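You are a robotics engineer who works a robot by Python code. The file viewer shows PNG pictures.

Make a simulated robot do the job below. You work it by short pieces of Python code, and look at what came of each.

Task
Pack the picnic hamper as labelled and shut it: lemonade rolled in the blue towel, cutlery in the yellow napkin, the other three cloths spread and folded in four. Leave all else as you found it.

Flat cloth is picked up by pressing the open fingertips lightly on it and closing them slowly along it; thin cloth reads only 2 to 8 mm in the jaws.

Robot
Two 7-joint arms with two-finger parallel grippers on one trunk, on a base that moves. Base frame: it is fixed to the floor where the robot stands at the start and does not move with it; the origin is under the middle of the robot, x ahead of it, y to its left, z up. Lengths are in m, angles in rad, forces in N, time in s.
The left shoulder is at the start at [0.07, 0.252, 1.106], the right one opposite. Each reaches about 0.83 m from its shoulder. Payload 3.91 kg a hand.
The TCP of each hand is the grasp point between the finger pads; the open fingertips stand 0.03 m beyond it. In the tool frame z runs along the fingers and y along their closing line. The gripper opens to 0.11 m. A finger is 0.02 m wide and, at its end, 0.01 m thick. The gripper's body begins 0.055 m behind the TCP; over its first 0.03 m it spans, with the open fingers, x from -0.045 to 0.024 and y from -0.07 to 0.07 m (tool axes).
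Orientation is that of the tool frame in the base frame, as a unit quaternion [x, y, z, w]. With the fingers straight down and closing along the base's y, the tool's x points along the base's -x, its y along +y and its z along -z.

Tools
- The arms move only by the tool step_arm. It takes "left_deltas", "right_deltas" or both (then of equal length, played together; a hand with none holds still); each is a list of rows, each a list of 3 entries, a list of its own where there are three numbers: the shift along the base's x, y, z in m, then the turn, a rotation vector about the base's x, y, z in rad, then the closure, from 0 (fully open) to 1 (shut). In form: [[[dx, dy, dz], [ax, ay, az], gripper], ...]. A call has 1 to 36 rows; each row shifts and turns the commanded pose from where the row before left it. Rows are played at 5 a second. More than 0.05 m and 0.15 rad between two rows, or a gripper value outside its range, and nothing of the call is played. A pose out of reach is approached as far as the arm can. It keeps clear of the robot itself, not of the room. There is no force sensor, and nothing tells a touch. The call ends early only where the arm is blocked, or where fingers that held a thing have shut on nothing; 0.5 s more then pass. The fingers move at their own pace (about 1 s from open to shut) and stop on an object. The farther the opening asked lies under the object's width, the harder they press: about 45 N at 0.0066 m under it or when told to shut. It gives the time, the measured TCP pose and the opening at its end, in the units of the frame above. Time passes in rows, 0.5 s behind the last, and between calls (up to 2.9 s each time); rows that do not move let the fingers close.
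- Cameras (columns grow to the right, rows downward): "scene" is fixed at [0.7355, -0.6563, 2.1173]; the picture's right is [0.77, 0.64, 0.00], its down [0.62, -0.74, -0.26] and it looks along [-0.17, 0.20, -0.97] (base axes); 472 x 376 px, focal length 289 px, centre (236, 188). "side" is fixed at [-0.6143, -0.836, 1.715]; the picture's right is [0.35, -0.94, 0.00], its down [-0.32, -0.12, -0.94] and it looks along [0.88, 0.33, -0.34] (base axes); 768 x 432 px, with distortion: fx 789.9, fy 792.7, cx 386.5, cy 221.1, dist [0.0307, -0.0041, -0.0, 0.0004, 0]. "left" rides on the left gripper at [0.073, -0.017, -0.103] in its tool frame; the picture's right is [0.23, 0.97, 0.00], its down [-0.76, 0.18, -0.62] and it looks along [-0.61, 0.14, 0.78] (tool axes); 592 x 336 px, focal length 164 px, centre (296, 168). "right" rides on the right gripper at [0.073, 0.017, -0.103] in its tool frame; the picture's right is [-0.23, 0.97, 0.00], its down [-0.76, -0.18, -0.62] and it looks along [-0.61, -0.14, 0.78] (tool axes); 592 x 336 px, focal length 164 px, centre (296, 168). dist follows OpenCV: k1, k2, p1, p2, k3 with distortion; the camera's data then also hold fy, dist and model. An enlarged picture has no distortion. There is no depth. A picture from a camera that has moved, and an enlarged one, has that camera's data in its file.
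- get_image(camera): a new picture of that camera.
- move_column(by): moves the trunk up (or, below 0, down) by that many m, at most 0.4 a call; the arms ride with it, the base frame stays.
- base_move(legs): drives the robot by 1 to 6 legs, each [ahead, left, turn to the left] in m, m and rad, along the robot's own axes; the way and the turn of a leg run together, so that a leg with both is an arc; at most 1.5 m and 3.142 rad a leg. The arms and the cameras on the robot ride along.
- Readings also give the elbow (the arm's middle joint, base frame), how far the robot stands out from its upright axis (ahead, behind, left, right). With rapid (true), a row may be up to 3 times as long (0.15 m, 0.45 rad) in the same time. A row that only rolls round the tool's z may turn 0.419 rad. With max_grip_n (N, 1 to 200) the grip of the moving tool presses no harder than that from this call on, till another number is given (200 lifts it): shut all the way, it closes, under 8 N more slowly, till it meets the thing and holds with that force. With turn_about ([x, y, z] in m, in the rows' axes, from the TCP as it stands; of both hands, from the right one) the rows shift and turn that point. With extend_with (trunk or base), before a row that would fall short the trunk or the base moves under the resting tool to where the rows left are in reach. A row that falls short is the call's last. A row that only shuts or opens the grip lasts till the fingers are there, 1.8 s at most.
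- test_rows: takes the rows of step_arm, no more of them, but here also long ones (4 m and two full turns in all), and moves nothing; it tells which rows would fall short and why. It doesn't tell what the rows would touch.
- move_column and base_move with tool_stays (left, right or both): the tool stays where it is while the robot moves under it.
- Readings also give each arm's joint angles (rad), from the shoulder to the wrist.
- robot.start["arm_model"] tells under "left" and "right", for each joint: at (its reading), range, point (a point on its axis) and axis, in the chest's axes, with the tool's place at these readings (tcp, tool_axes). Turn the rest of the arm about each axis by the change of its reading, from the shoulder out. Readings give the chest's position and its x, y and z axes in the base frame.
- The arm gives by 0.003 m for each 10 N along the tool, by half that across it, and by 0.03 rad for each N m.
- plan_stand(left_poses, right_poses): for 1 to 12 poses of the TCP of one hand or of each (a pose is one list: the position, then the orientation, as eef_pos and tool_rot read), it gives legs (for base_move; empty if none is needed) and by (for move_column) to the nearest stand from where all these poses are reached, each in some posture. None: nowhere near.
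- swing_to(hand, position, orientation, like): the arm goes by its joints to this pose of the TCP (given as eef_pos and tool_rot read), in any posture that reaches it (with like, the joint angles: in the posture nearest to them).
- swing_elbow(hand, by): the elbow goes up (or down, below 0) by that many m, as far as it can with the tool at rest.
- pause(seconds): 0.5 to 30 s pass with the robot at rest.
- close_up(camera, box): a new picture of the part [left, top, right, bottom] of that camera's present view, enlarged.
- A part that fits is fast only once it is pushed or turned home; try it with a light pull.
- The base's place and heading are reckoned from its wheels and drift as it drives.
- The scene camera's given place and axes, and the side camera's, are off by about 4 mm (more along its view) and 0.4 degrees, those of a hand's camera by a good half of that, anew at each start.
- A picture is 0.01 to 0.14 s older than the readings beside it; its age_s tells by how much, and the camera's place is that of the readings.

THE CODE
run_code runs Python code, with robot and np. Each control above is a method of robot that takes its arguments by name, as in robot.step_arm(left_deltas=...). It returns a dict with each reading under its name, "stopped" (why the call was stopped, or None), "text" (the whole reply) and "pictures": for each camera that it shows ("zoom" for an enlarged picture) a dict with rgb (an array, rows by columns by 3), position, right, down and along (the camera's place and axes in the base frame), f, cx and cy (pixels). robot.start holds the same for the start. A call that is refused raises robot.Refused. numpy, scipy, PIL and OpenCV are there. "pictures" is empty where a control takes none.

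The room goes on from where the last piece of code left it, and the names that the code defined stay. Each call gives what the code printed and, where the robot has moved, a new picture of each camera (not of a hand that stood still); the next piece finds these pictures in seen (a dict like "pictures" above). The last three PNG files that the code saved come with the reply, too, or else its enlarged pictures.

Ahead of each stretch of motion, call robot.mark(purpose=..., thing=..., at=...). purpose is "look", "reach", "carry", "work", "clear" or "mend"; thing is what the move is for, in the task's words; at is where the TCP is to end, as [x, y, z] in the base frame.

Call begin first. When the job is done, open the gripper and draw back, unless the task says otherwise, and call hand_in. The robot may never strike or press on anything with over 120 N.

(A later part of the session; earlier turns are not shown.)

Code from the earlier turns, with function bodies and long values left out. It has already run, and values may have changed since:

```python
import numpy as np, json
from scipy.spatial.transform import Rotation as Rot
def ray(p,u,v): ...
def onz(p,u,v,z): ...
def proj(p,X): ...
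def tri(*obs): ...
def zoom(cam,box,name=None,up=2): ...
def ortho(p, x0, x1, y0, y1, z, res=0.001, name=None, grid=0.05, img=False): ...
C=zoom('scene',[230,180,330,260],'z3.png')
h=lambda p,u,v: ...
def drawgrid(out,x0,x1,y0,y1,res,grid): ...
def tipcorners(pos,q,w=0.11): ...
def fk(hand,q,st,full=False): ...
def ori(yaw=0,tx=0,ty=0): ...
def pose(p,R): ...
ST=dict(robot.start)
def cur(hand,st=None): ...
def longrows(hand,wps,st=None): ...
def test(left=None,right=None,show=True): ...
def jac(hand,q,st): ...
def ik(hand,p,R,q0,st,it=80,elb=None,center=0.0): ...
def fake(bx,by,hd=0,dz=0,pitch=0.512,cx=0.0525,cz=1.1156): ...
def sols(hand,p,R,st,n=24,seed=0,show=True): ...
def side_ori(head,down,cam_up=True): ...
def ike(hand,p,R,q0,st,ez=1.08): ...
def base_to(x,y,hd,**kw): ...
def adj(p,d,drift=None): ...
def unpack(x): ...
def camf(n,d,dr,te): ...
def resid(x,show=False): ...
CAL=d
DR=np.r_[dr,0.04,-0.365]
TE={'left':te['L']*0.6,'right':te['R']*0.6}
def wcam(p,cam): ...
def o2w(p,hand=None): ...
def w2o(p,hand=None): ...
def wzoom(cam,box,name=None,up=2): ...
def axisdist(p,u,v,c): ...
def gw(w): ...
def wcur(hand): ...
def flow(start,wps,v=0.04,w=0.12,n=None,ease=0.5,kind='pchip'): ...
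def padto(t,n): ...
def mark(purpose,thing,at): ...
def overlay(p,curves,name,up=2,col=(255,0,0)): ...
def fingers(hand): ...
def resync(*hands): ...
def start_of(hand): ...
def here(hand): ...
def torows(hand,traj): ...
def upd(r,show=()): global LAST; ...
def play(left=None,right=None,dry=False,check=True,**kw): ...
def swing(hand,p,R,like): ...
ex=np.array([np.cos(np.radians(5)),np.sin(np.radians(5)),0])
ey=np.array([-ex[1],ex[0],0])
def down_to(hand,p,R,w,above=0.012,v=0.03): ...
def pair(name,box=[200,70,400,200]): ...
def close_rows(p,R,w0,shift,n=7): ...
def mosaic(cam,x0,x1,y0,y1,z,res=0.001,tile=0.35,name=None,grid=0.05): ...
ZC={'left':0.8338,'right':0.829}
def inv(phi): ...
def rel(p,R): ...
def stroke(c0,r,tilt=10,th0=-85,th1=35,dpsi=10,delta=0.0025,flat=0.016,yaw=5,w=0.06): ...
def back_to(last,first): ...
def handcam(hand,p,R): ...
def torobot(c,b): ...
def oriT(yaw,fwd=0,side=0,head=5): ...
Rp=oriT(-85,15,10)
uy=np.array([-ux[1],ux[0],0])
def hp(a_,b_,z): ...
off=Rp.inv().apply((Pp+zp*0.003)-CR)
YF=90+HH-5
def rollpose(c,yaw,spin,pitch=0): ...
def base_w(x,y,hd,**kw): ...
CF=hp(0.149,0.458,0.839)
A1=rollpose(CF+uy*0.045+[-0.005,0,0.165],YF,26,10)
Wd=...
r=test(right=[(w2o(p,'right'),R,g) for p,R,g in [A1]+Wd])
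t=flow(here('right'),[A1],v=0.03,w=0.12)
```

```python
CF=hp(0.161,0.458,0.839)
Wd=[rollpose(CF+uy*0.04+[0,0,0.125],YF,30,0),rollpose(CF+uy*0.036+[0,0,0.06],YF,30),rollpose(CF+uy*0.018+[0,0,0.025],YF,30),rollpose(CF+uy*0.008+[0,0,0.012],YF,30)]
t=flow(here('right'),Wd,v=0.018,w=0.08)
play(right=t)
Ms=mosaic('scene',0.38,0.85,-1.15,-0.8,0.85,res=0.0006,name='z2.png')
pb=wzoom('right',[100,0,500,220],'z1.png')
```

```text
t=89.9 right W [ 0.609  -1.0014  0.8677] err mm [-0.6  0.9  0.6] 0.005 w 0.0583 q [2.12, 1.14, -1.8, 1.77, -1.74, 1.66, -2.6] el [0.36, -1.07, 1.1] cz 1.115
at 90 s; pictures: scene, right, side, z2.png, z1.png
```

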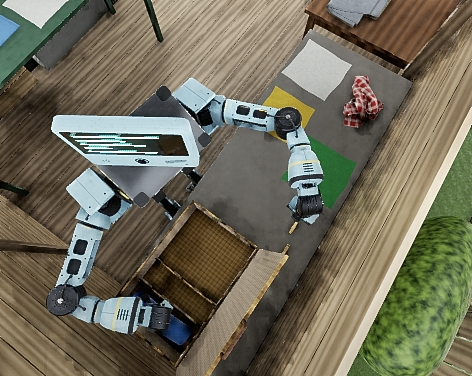

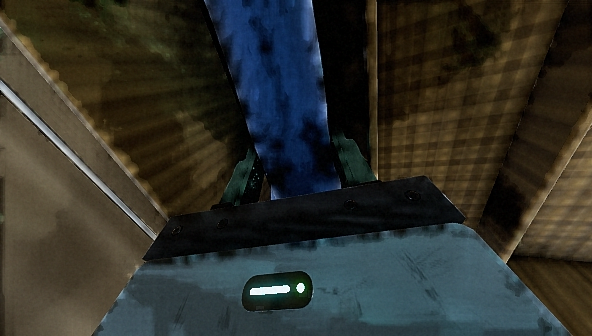

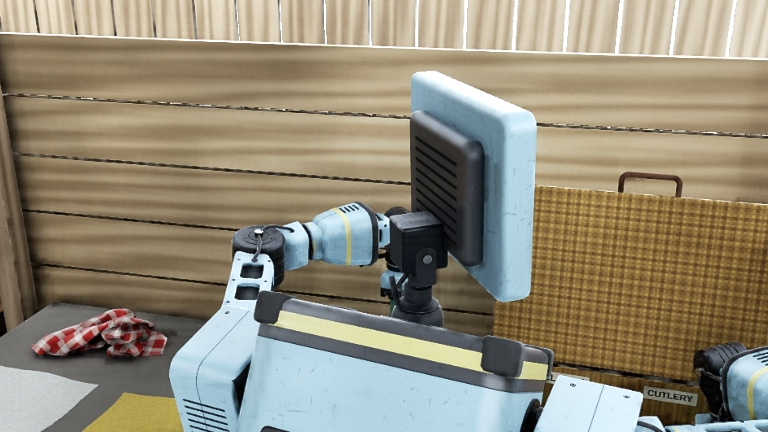

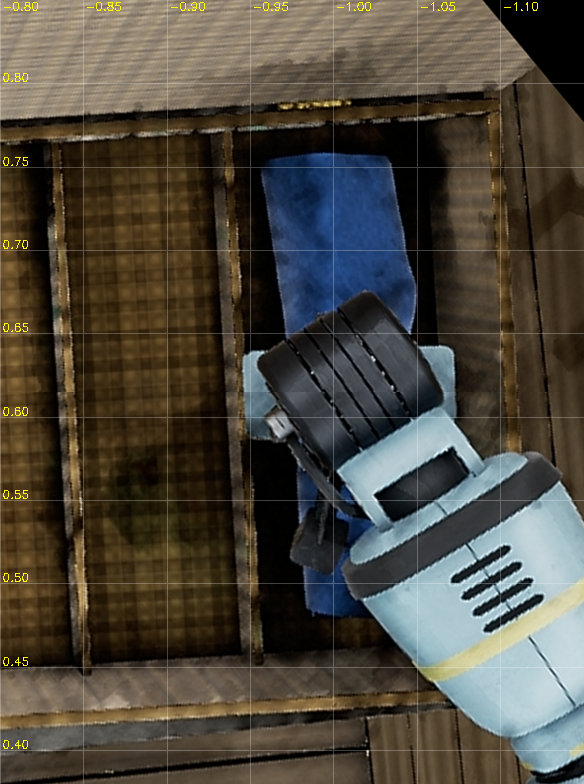

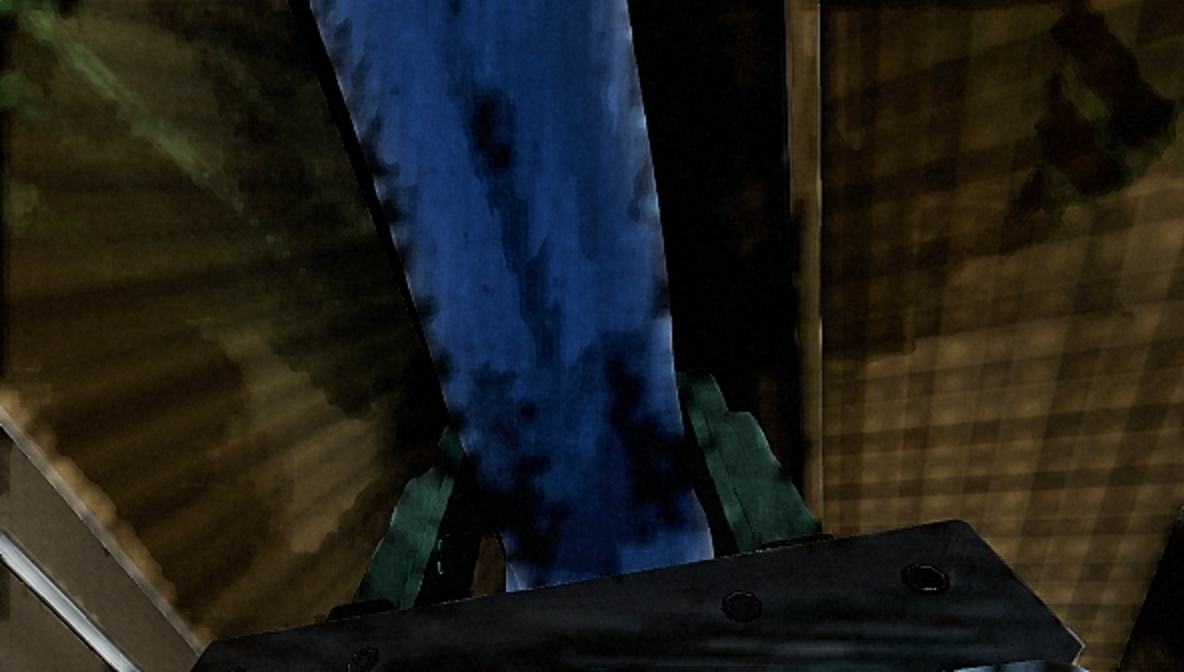

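```python
t=flow(here('right'),[rollpose(CF+uy*0.002+[0,0,-0.002],YF,30)],v=0.005)
play(right=t)
```

```text
t=91.2 right W [ 0.6097 -1.0066  0.8564] err mm [-0.3  1.6  3.3] 0.002 w 0.0583 q [2.09, 1.14, -1.8, 1.75, -1.75, 1.63, -2.62] el [0.36, -1.07, 1.1] cz 1.115
at 92 s; pictures: scene, right, side
```

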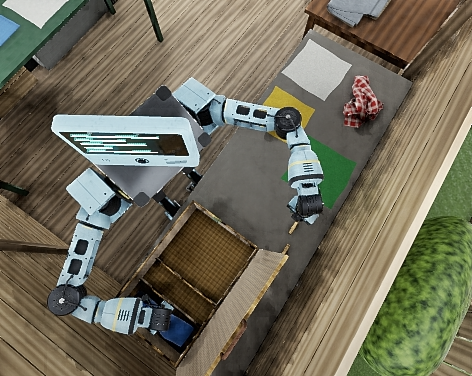

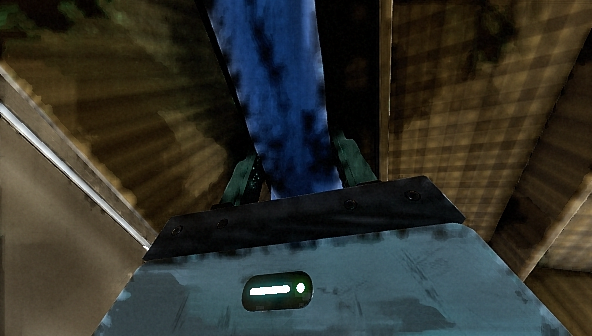

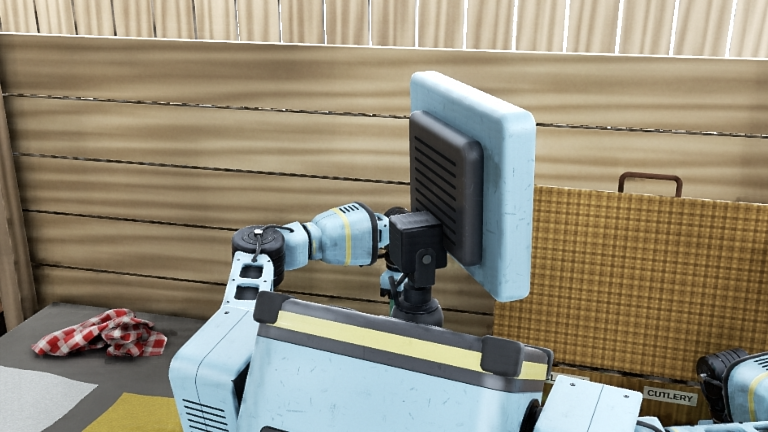

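```python
p,R=wcur('right'); R=here('right')[1]; zz=R.apply([0,0,1])
t=[(p,R,gw(0.058)),(p,R,gw(0.066)),(p+[0,0,0.001],R,gw(0.074)),(p+[0,0,0.002],R,gw(0.076)),(p+[0,0,0.003],R,gw(0.076))]
t+=flow(t[-1],[(p-zz*0.055,R,gw(0.076)),(p+[-0.01,0.06,0.135],oriT(-10,8,0),gw(0.07)),([0.57,-0.74,1.0],oriT(-60,10,0),gw(0.05))],v=0.035)
mark('clear','lemonade in the blue towel',[0.57,-0.74,1.0])
play(right=t)
Ms=mosaic('scene',0.38,0.85,-1.15,-0.8,0.85,res=0.0006,name='z2.png')
pb=wzoom('right',[130,0,470,200],'z1.png')
```

```text
t=95.9 right W [ 0.5691 -0.7391  1.0012] err mm [-0.9  0.9  1.2] 0.006 w 0.0493 q [2.34, 0.86, -1.58, 2.26, -1.49, 1.55, -0.76] el [0.43, -1.02, 1.17] cz 1.116
at 96 s; pictures: scene, right, side, z2.png, z1.png
```

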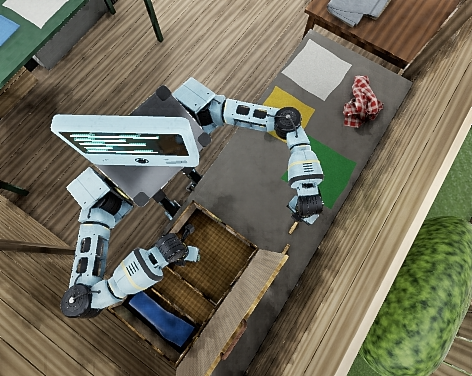

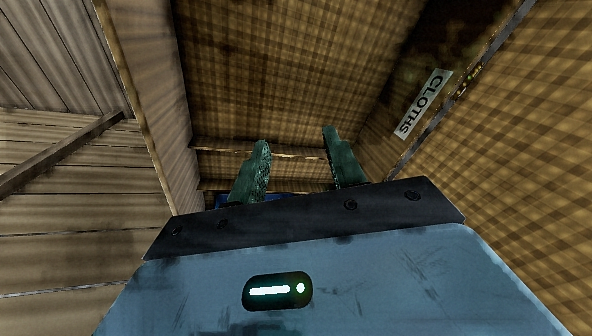

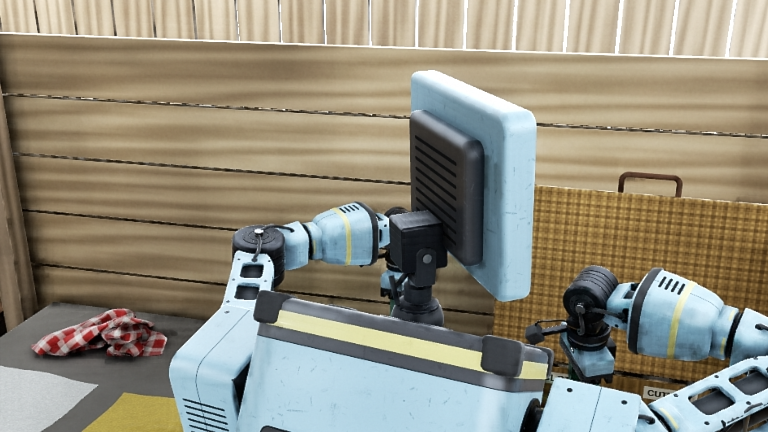

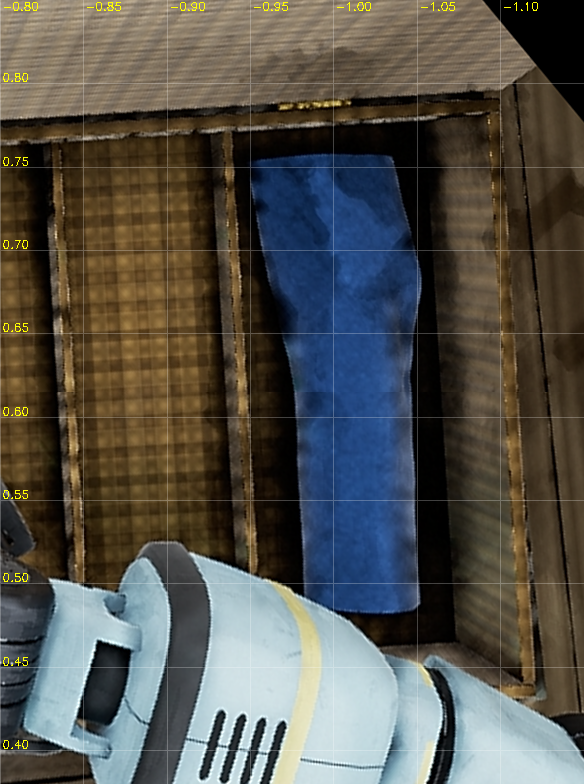

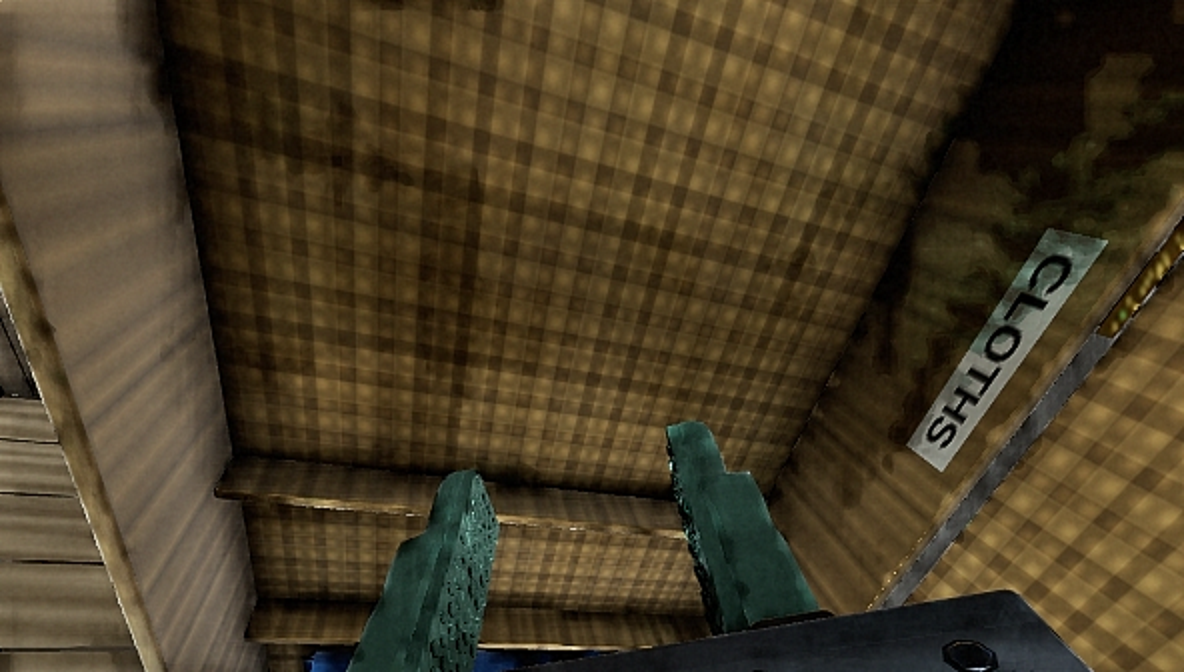

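```python
Rs=oriT(-85,0,-22)
SP=np.array([0.855,-0.488,0.803])
hov=SP+[0,0.045,0.10]
t=flow(here('left'),[(hov,oriT(-85,3,-30),gw(0.035))],v=0.03)
r=test(left=[(w2o(hov,'left'),oriT(-85,3,-30)),(w2o(SP+[0,0.012,0.034],'left'),Rs)])
mark('reach','cutlery (spoon)',SP+[0,0.012,0.034])
play(left=t)
pa=wzoom('left',[200,90,400,200],'z1.png')
Ml=mosaic('left',0.74,0.96,-0.75,-0.3,0.811,res=0.0005,name='z3.png',tile=0.25,grid=0.02)
```

```text
every row is in reach
t=97.5 left W [ 0.8549 -0.4425  0.9031] err mm [-0.1  0.5  0.1] 0.007 w 0.034 q [1.98, 0.44, -1.49, 1.02, 1.84, -1.18, -0.93] el [0.57, -0.17, 1.08] cz 1.1161
at 98 s; pictures: scene, left, side, z1.png, z3.png
```

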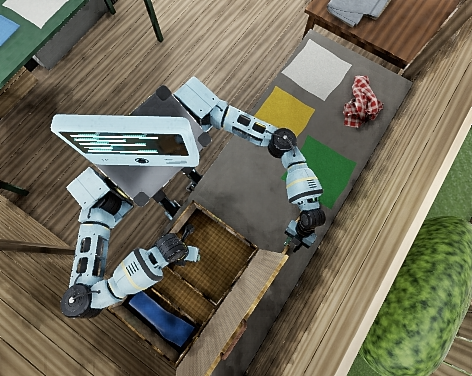

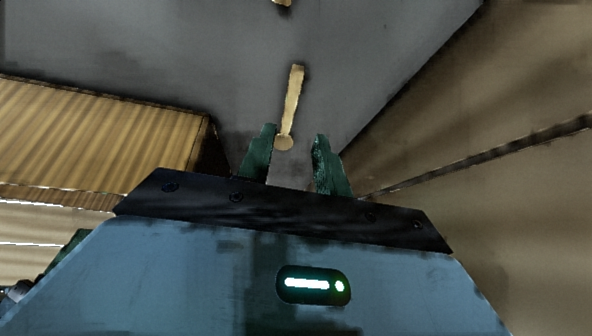

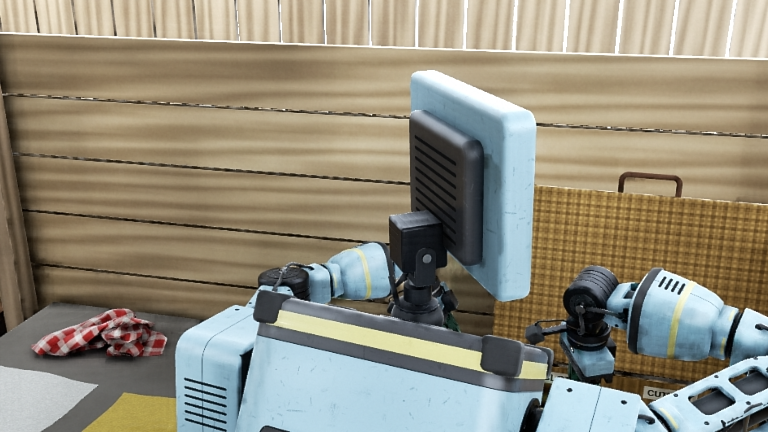

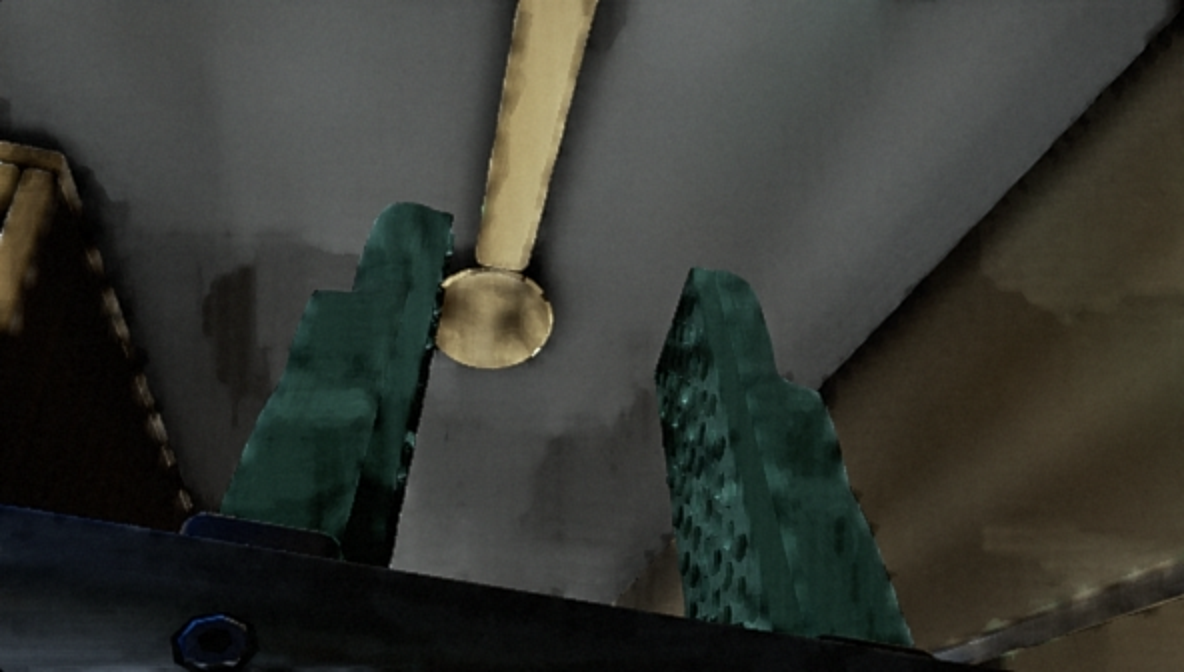

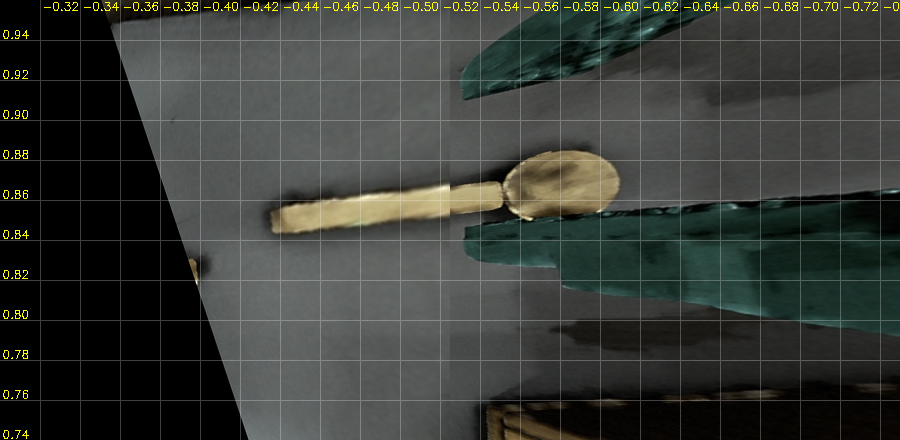

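```python
CAL['L'][0]+=0.002
Rs=oriT(-83,0,-22,head=7)
Ps=np.array([0.8575,-0.489,0.8345])
t=flow(here('left'),[(Ps+[0,0.008,0.025],Rs,gw(0.034)),(Ps,Rs,gw(0.034))],v=0.018)
t+=[(Ps,Rs,gw(0.024)),(Ps,Rs,1.0),(Ps,Rs,1.0)]
play(left=t,max_grip_n=15)
pa=wzoom('left',[200,50,400,200],'z1.png')
```

```text
t=101.0 left W [ 0.8572 -0.4887  0.8346] err mm [-0.3  0.3  0.1] 0.008 w 0.0133 q [1.94, 0.21, -1.59, 0.76, 1.8, -1.18, -0.9] el [0.58, -0.25, 1.06] cz 1.1151
at 101 s; pictures: scene, left, side, z1.png
```

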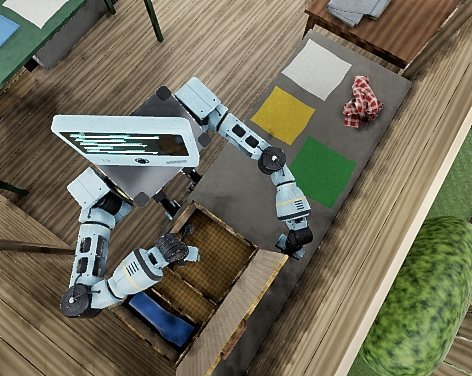

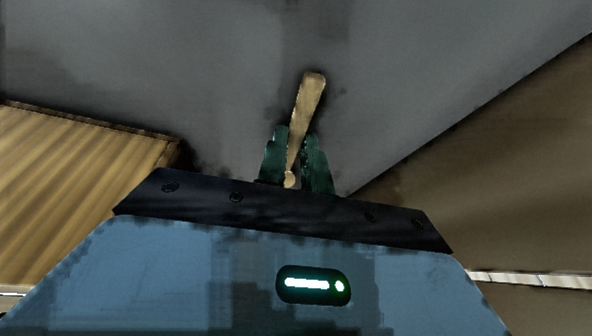

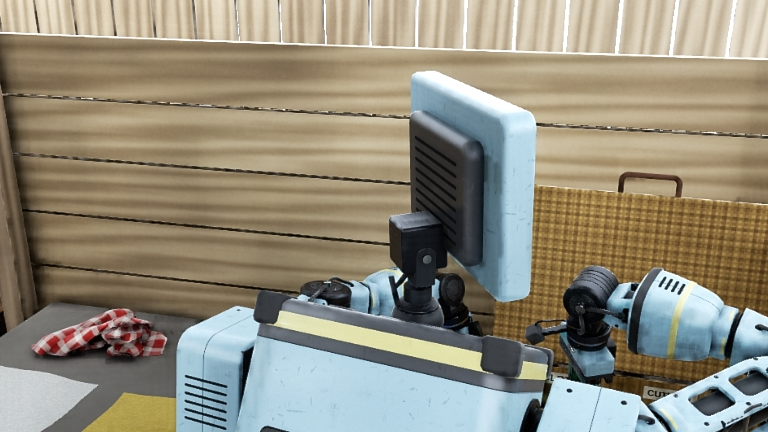

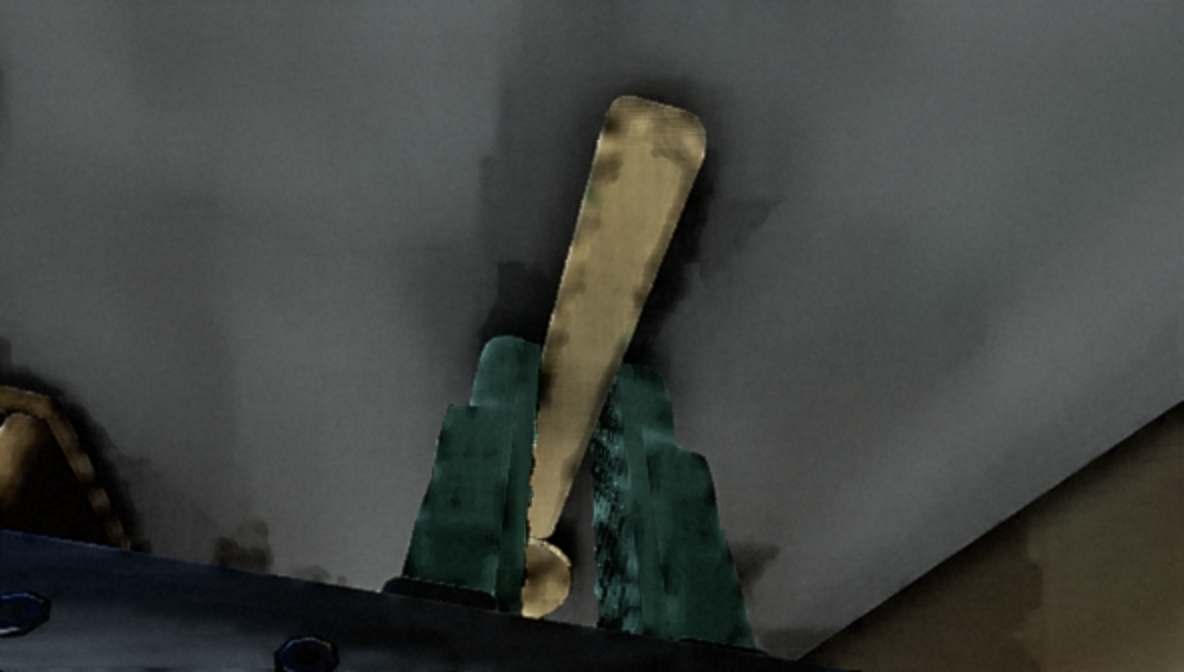

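```python
Rf=oriT(-84.8,0,-22,head=5.2)
Pf=np.array([0.8183,-0.298,0.8345])
t=flow(here('left'),[(Ps+[0,0.01,0.03],Rs,1),(Pf+[0.004,-0.03,0.04],Rf,1),(Pf+[0,0,0.026],Rf,1)],v=0.03)
mark('carry','cutlery (spoon)',Pf+[0,0,0.012])
play(left=t)
pa=wzoom('left',[200,20,400,200],'z1.png')
Ml=mosaic('left',0.76,0.88,-0.45,-0.2,0.811,res=0.0003,name='z3.png',tile=0.3,grid=0.01)
```

```text
t=103.0 left W [ 0.8176 -0.2974  0.8605] err mm [-0.7  0.6  0. ] 0.004 w 0.0131 q [1.96, 0.73, -1.58, 1.19, 1.85, -1.24, -1.02] el [0.53, -0.09, 1.07] cz 1.1157
at 103 s; pictures: scene, left, side, z1.png, z3.png
```

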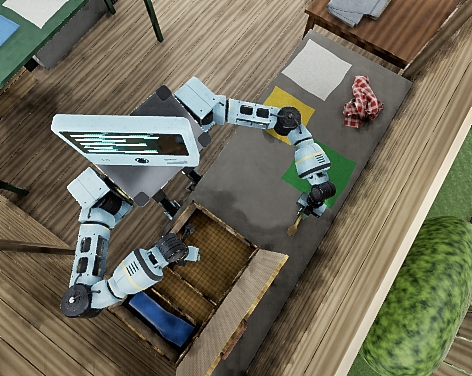

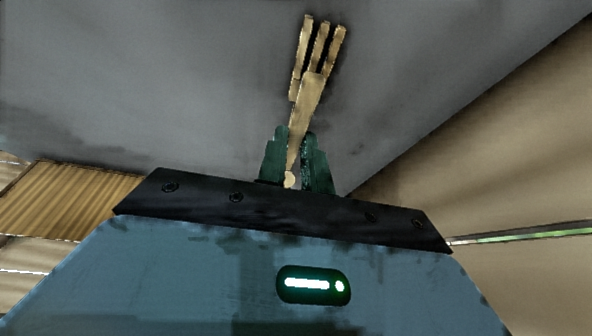

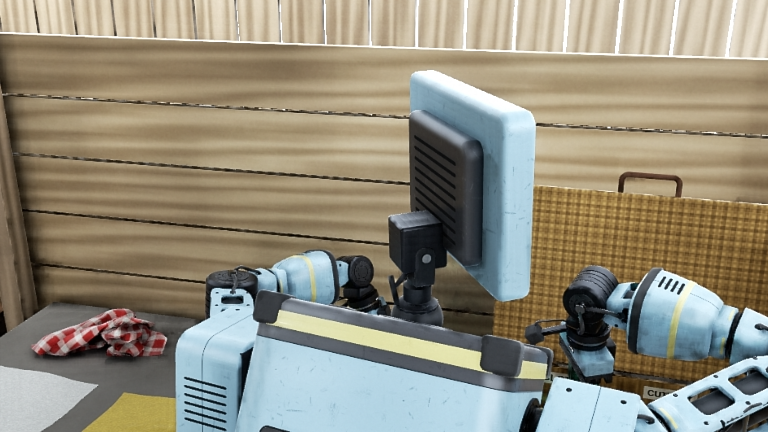

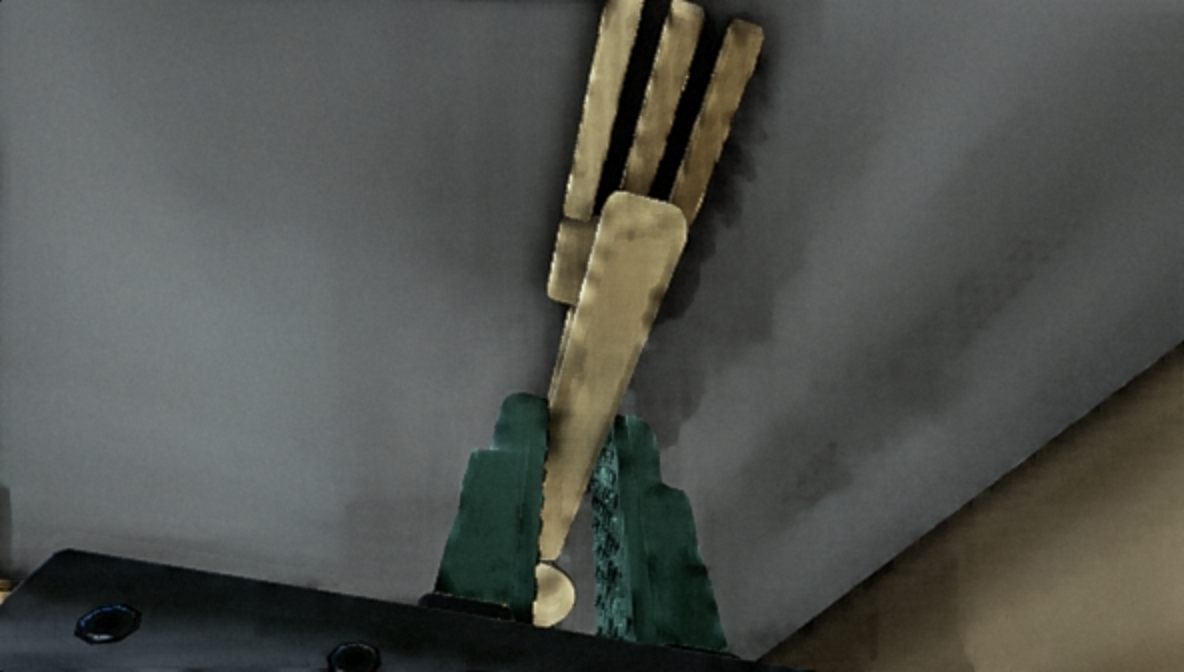

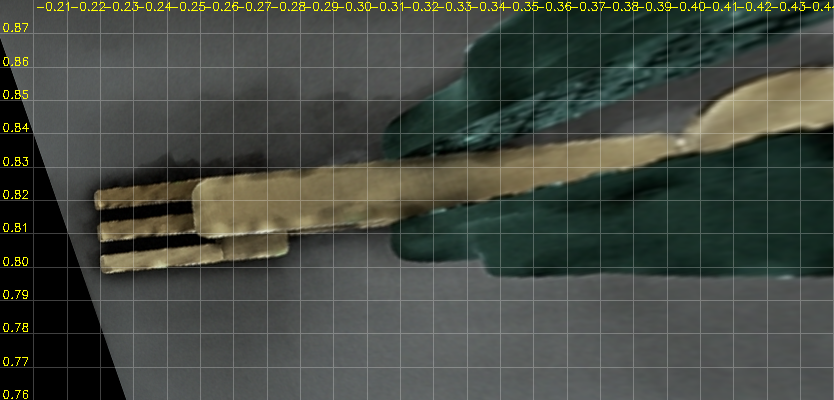

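```python
play(left=flow(here('left'),[(Pf+[0,0,0.010],Rf,1)],v=0.006))
pa=wzoom('left',[200,20,400,200],'z1.png')
```

```text
t=104.0 left W [ 0.8186 -0.2984  0.8447] err mm [ 0.3 -0.4  0.2] 0.007 w 0.0131 q [1.94, 0.72, -1.58, 1.17, 1.84, -1.22, -1.04] el [0.53, -0.09, 1.07] cz 1.1157
at 104 s; pictures: scene, left, side, z1.png
```

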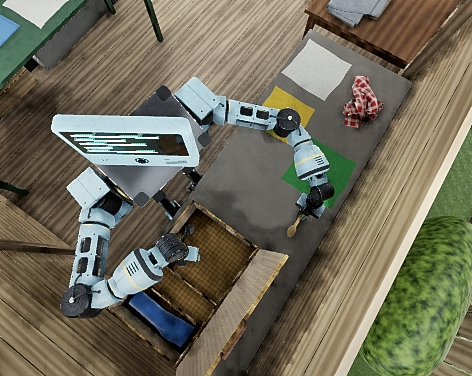

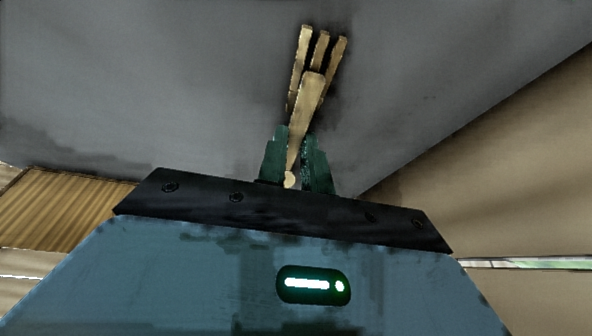

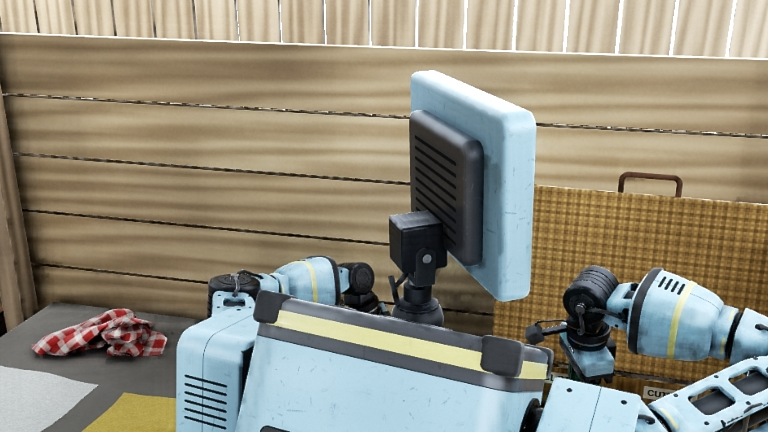

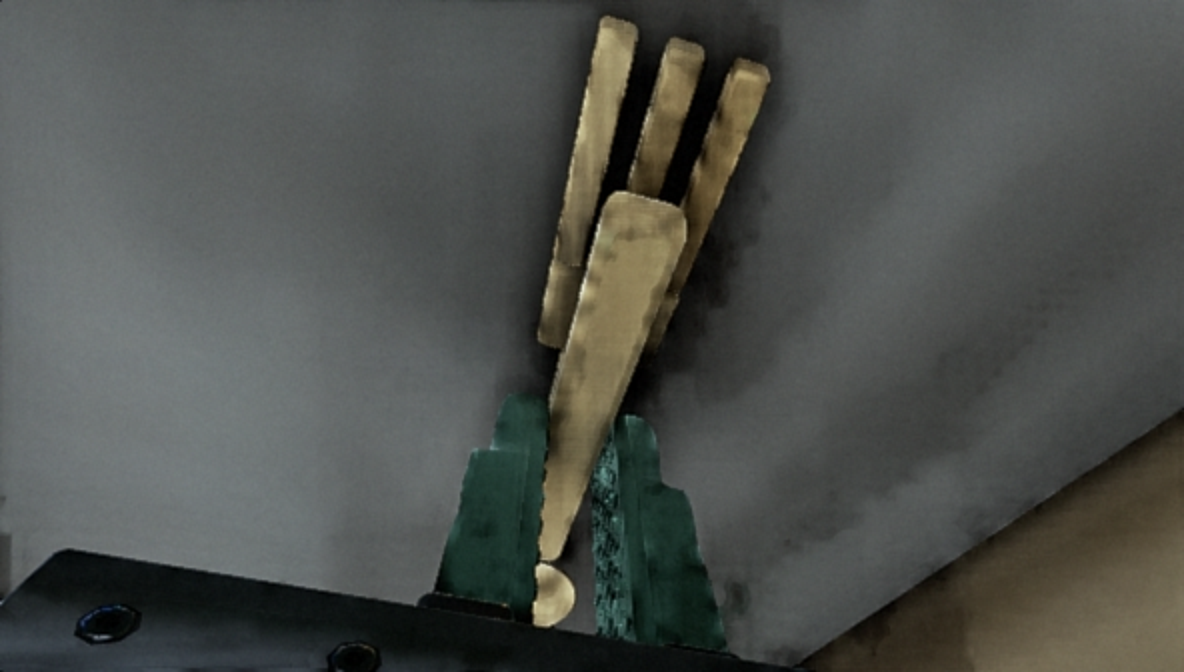

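```python
P2=Pf-ey*0.014+[0,0,-0.0005]
t=[(Pf+[0,0,0.008],Rf,1),(Pf+[0,0,0.008],Rf,gw(0.02)),(Pf+[0,0,0.008],Rf,gw(0.021)),(Pf+[0,0,0.008],Rf,gw(0.021)),(Pf-ey*0.007+[0,0,0.004],Rf,gw(0.021)),(P2,Rf,gw(0.021)),(P2,Rf,gw(0.021)),(P2,Rf,1.0),(P2,Rf,1.0)]
mark('reach','cutlery (fork and spoon)',P2)
play(left=t,max_grip_n=25)
pa=wzoom('left',[200,0,400,200],'z1.png')
```

```text
t=106.8 left W [ 0.8191 -0.3124  0.8353] err mm [-0.4 -0.5  1.3] 0.004 w 0.0133 q [1.92, 0.69, -1.57, 1.16, 1.82, -1.21, -1.02] el [0.54, -0.1, 1.06] cz 1.1157
at 107 s; pictures: scene, left, side, z1.png
```

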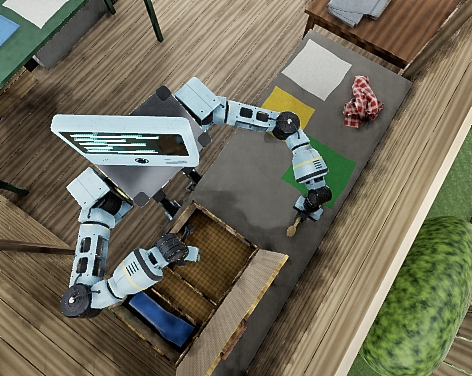

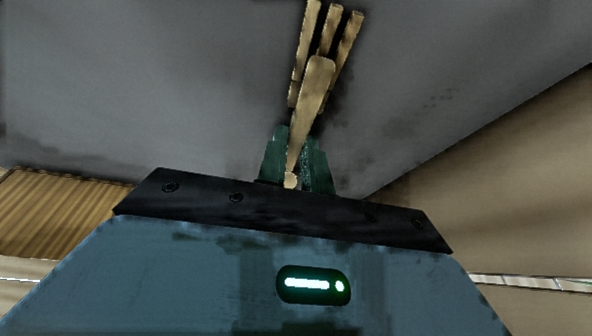

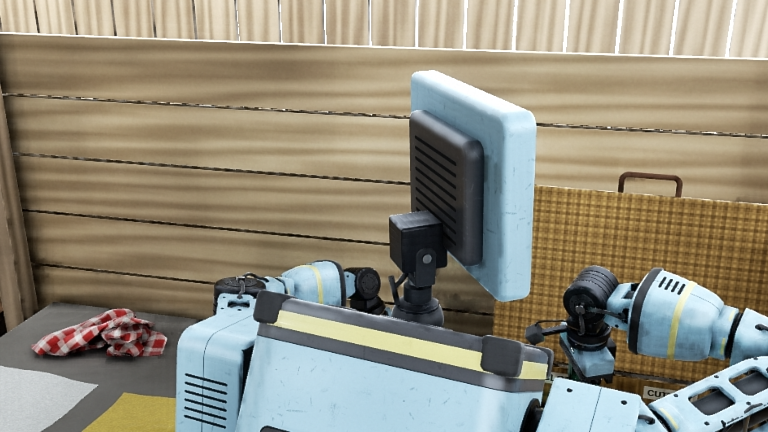

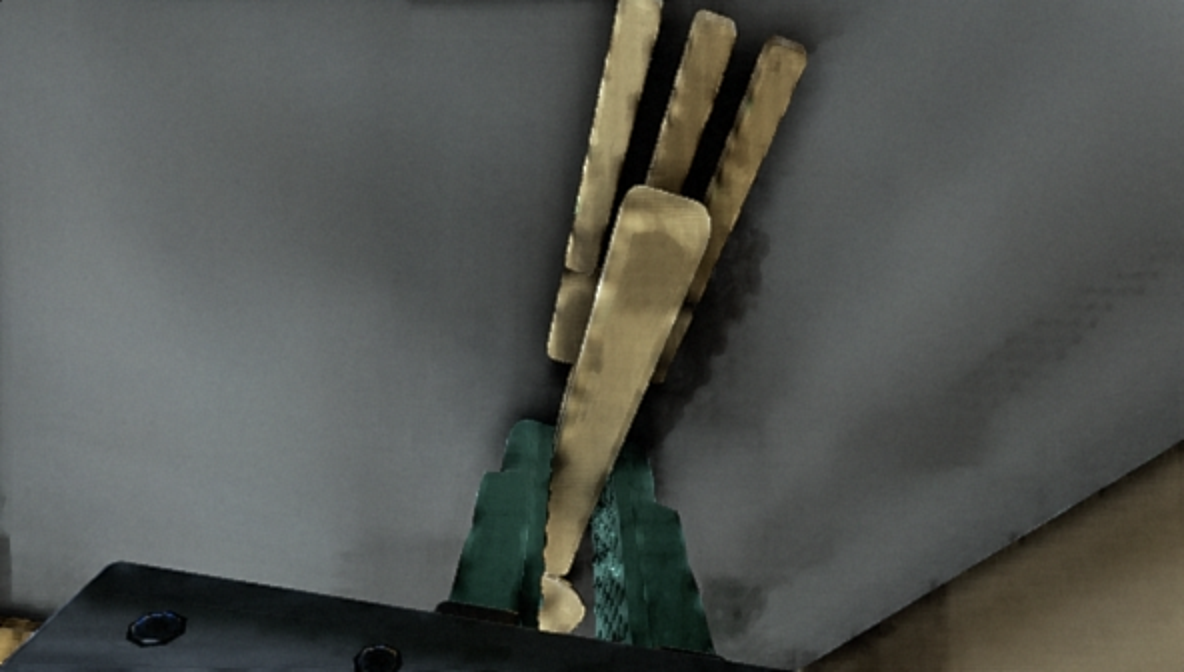

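```python
mark('carry','cutlery (fork and spoon)',[0.411,0.068,0.837])
t=flow(here('left'),[(P2+[-0.003,0,0.025],Rf,1)],v=0.012)
play(left=t)
pa=wzoom('left',[200,0,400,200],'z1.png')
```

```text
t=107.8 left W [ 0.8165 -0.3118  0.8587] err mm [ 0.   0.1 -0.3] 0.004 w 0.0131 q [1.95, 0.71, -1.56, 1.2, 1.82, -1.24, -0.99] el [0.53, -0.09, 1.07] cz 1.1157
at 108 s; pictures: scene, left, side, z1.png
```

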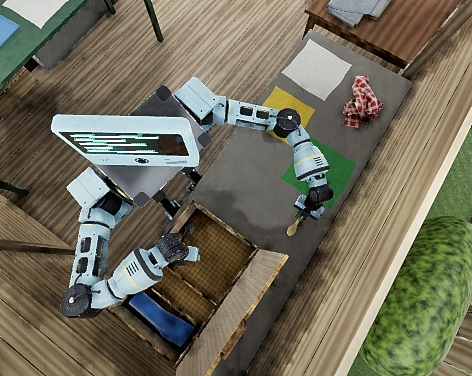

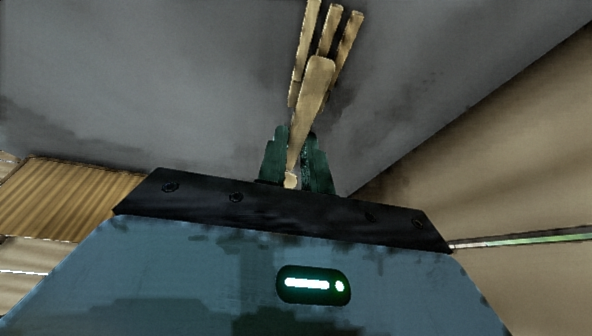

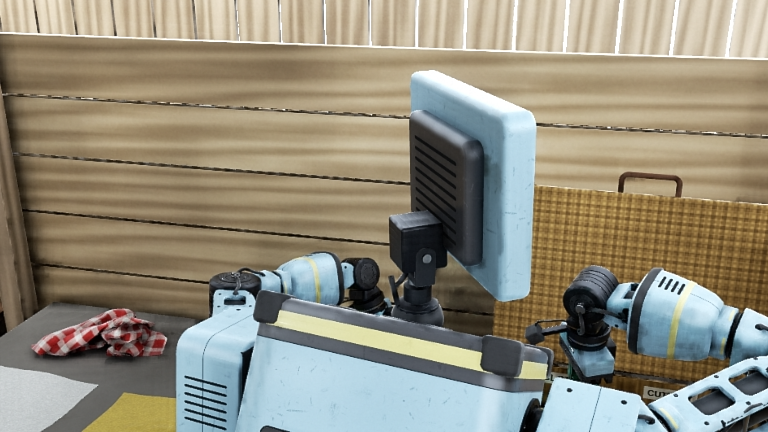

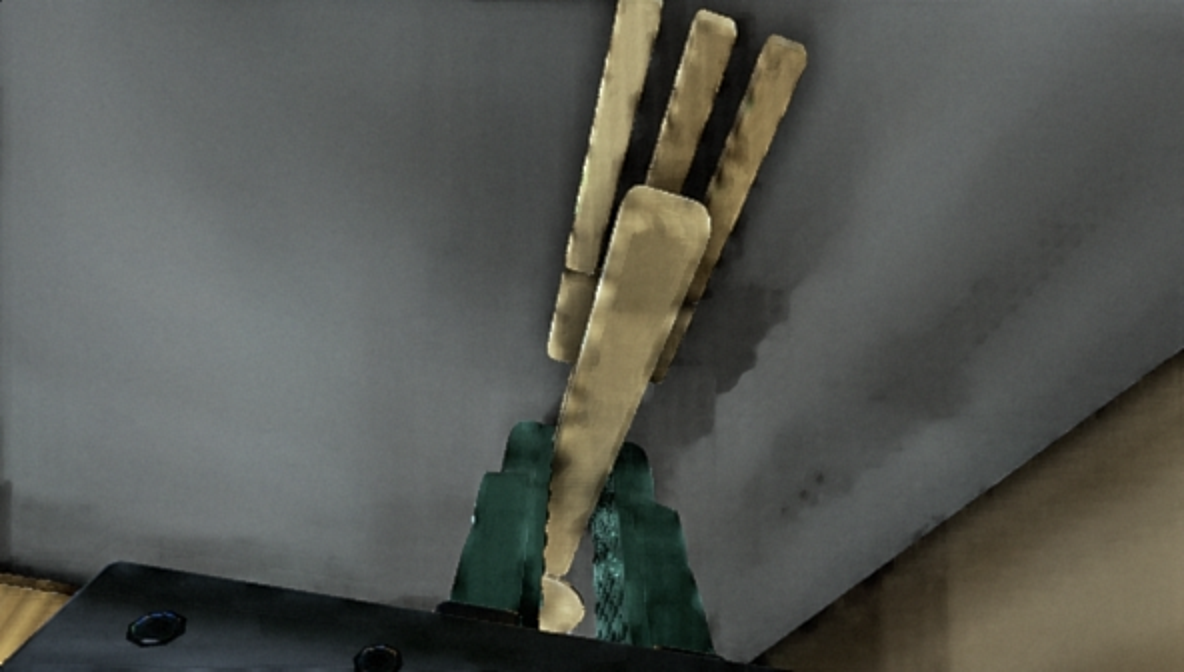

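```python
t=flow(here('left'),[([0.64,-0.39,0.92],oriT(-93,0,-22,head=-3),1)],v=0.035)
play(left=t)
base_w(-0.01,0.02,0.085)
print(wcur('left')[0],wcur('right')[0])
Ml=mosaic('left',0.26,0.62,-0.15,0.3,0.803,res=0.0006,name='z1.png',tile=0.25,grid=0.05)
Ms=mosaic('scene',0.26,0.62,-0.15,0.3,0.803,res=0.0006,name='z2.png',grid=0.05)
Mr=mosaic('right',0.26,0.92,-0.65,0.0,0.803,res=0.001,name='z3.png',tile=0.35,grid=0.05)
```

```text
t=109.7 left W [ 0.64   -0.3896  0.9203] err mm [0.  0.4 0.3] 0.007 w 0.0131 q [2.1, 0.93, -1.6, 2.02, 1.74, -1.21, -0.49] el [0.49, -0.04, 1.1] cz 1.1131
base [-0.0021, 0.0208, 0.082] out [0.52, 0.3, 0.57, 0.55] chest [0.052, 0.0233, 1.1128] t 115.0
[0.44939553 0.20869934 0.92024674] [ 0.42816259 -0.14712349  1.00084382]
at 115 s; pictures: scene, right, left, side, z1.png, z2.png, z3.png
```

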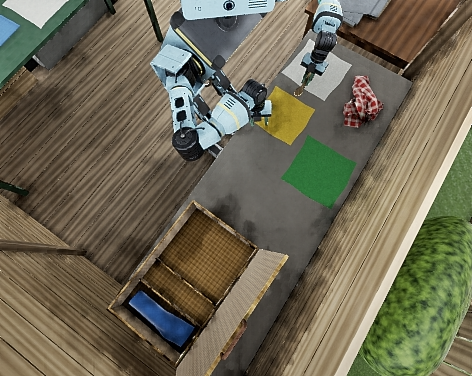

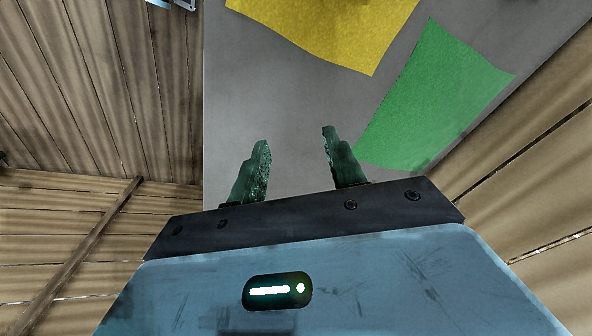

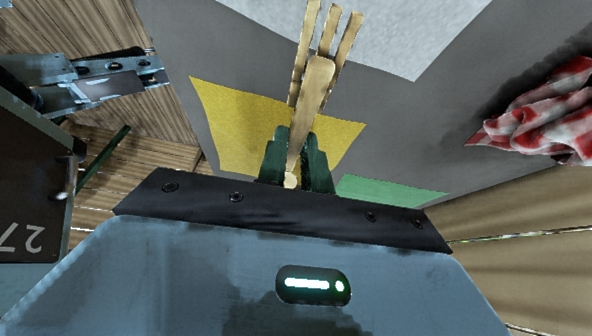

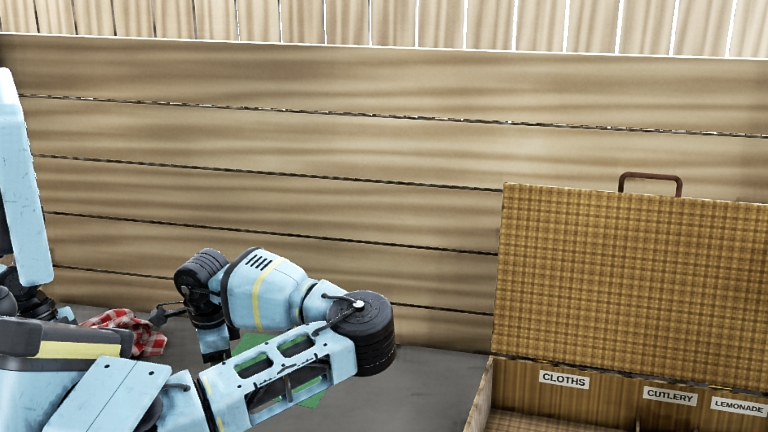

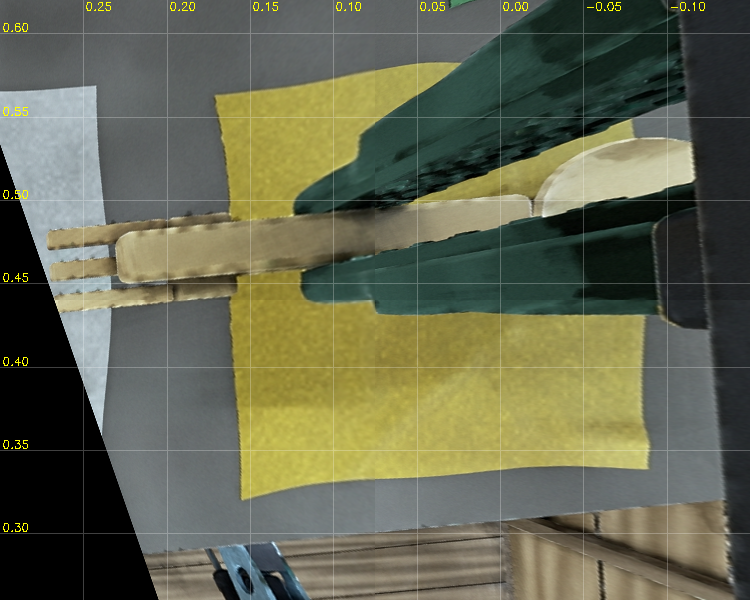

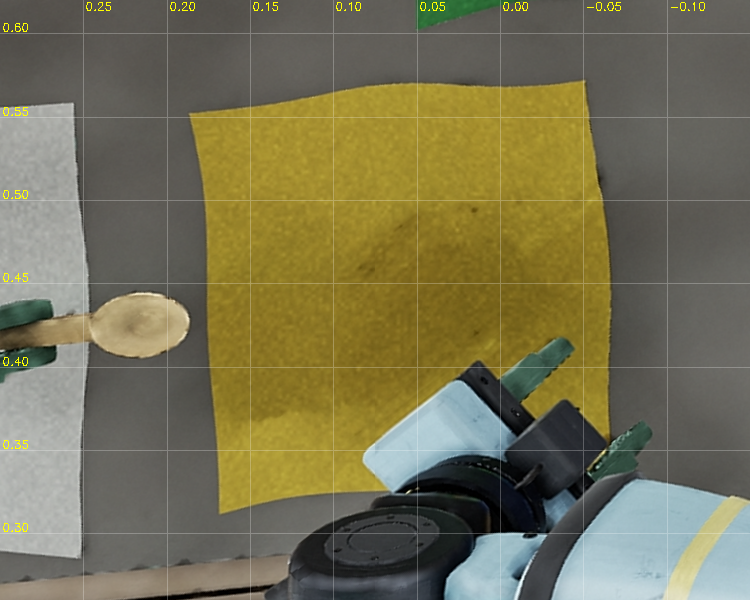

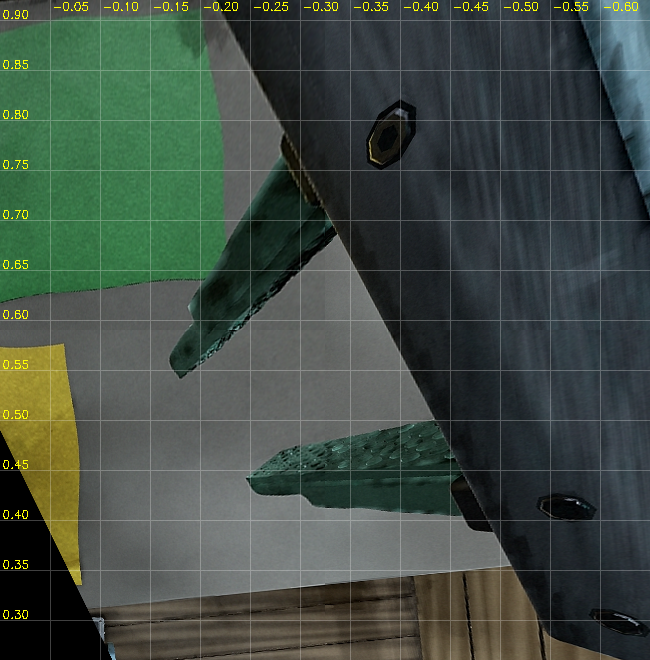

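```python
DR[0]-=0.006; DR[1]+=0.0145; TE['left']=TE['left']+[-0.002,0,0]; TE['right']=TE['right']+[0.002,0,0]
Rn=oriT(-85.2,0,-22,head=4.8)
Pn=np.array([0.4155,0.0695,0.8365])
t=flow(here('left'),[(Pn+[0.003,0.02,0.03],Rn,1),(Pn+[0,0,0.008],Rn,1)],v=0.03)+[(Pn+[0,0,0.003],Rn,1),(Pn,Rn,1)]
play(left=t)
pa=wzoom('left',[160,0,440,200],'z1.png')
Ms=mosaic('scene',0.26,0.62,-0.15,0.3,0.81,res=0.0006,name='z2.png',grid=0.05)
```

```text
t=117.1 left W [0.4159 0.0695 0.8366] err mm [ 0.4 -0.   0.1] 0.004 w 0.0131 q [1.95, 0.52, -1.7, 1.99, 1.42, -1.06, -0.08] el [0.34, 0.44, 1.06] cz 1.1127
at 117 s; pictures: scene, left, side, z1.png, z2.png
```

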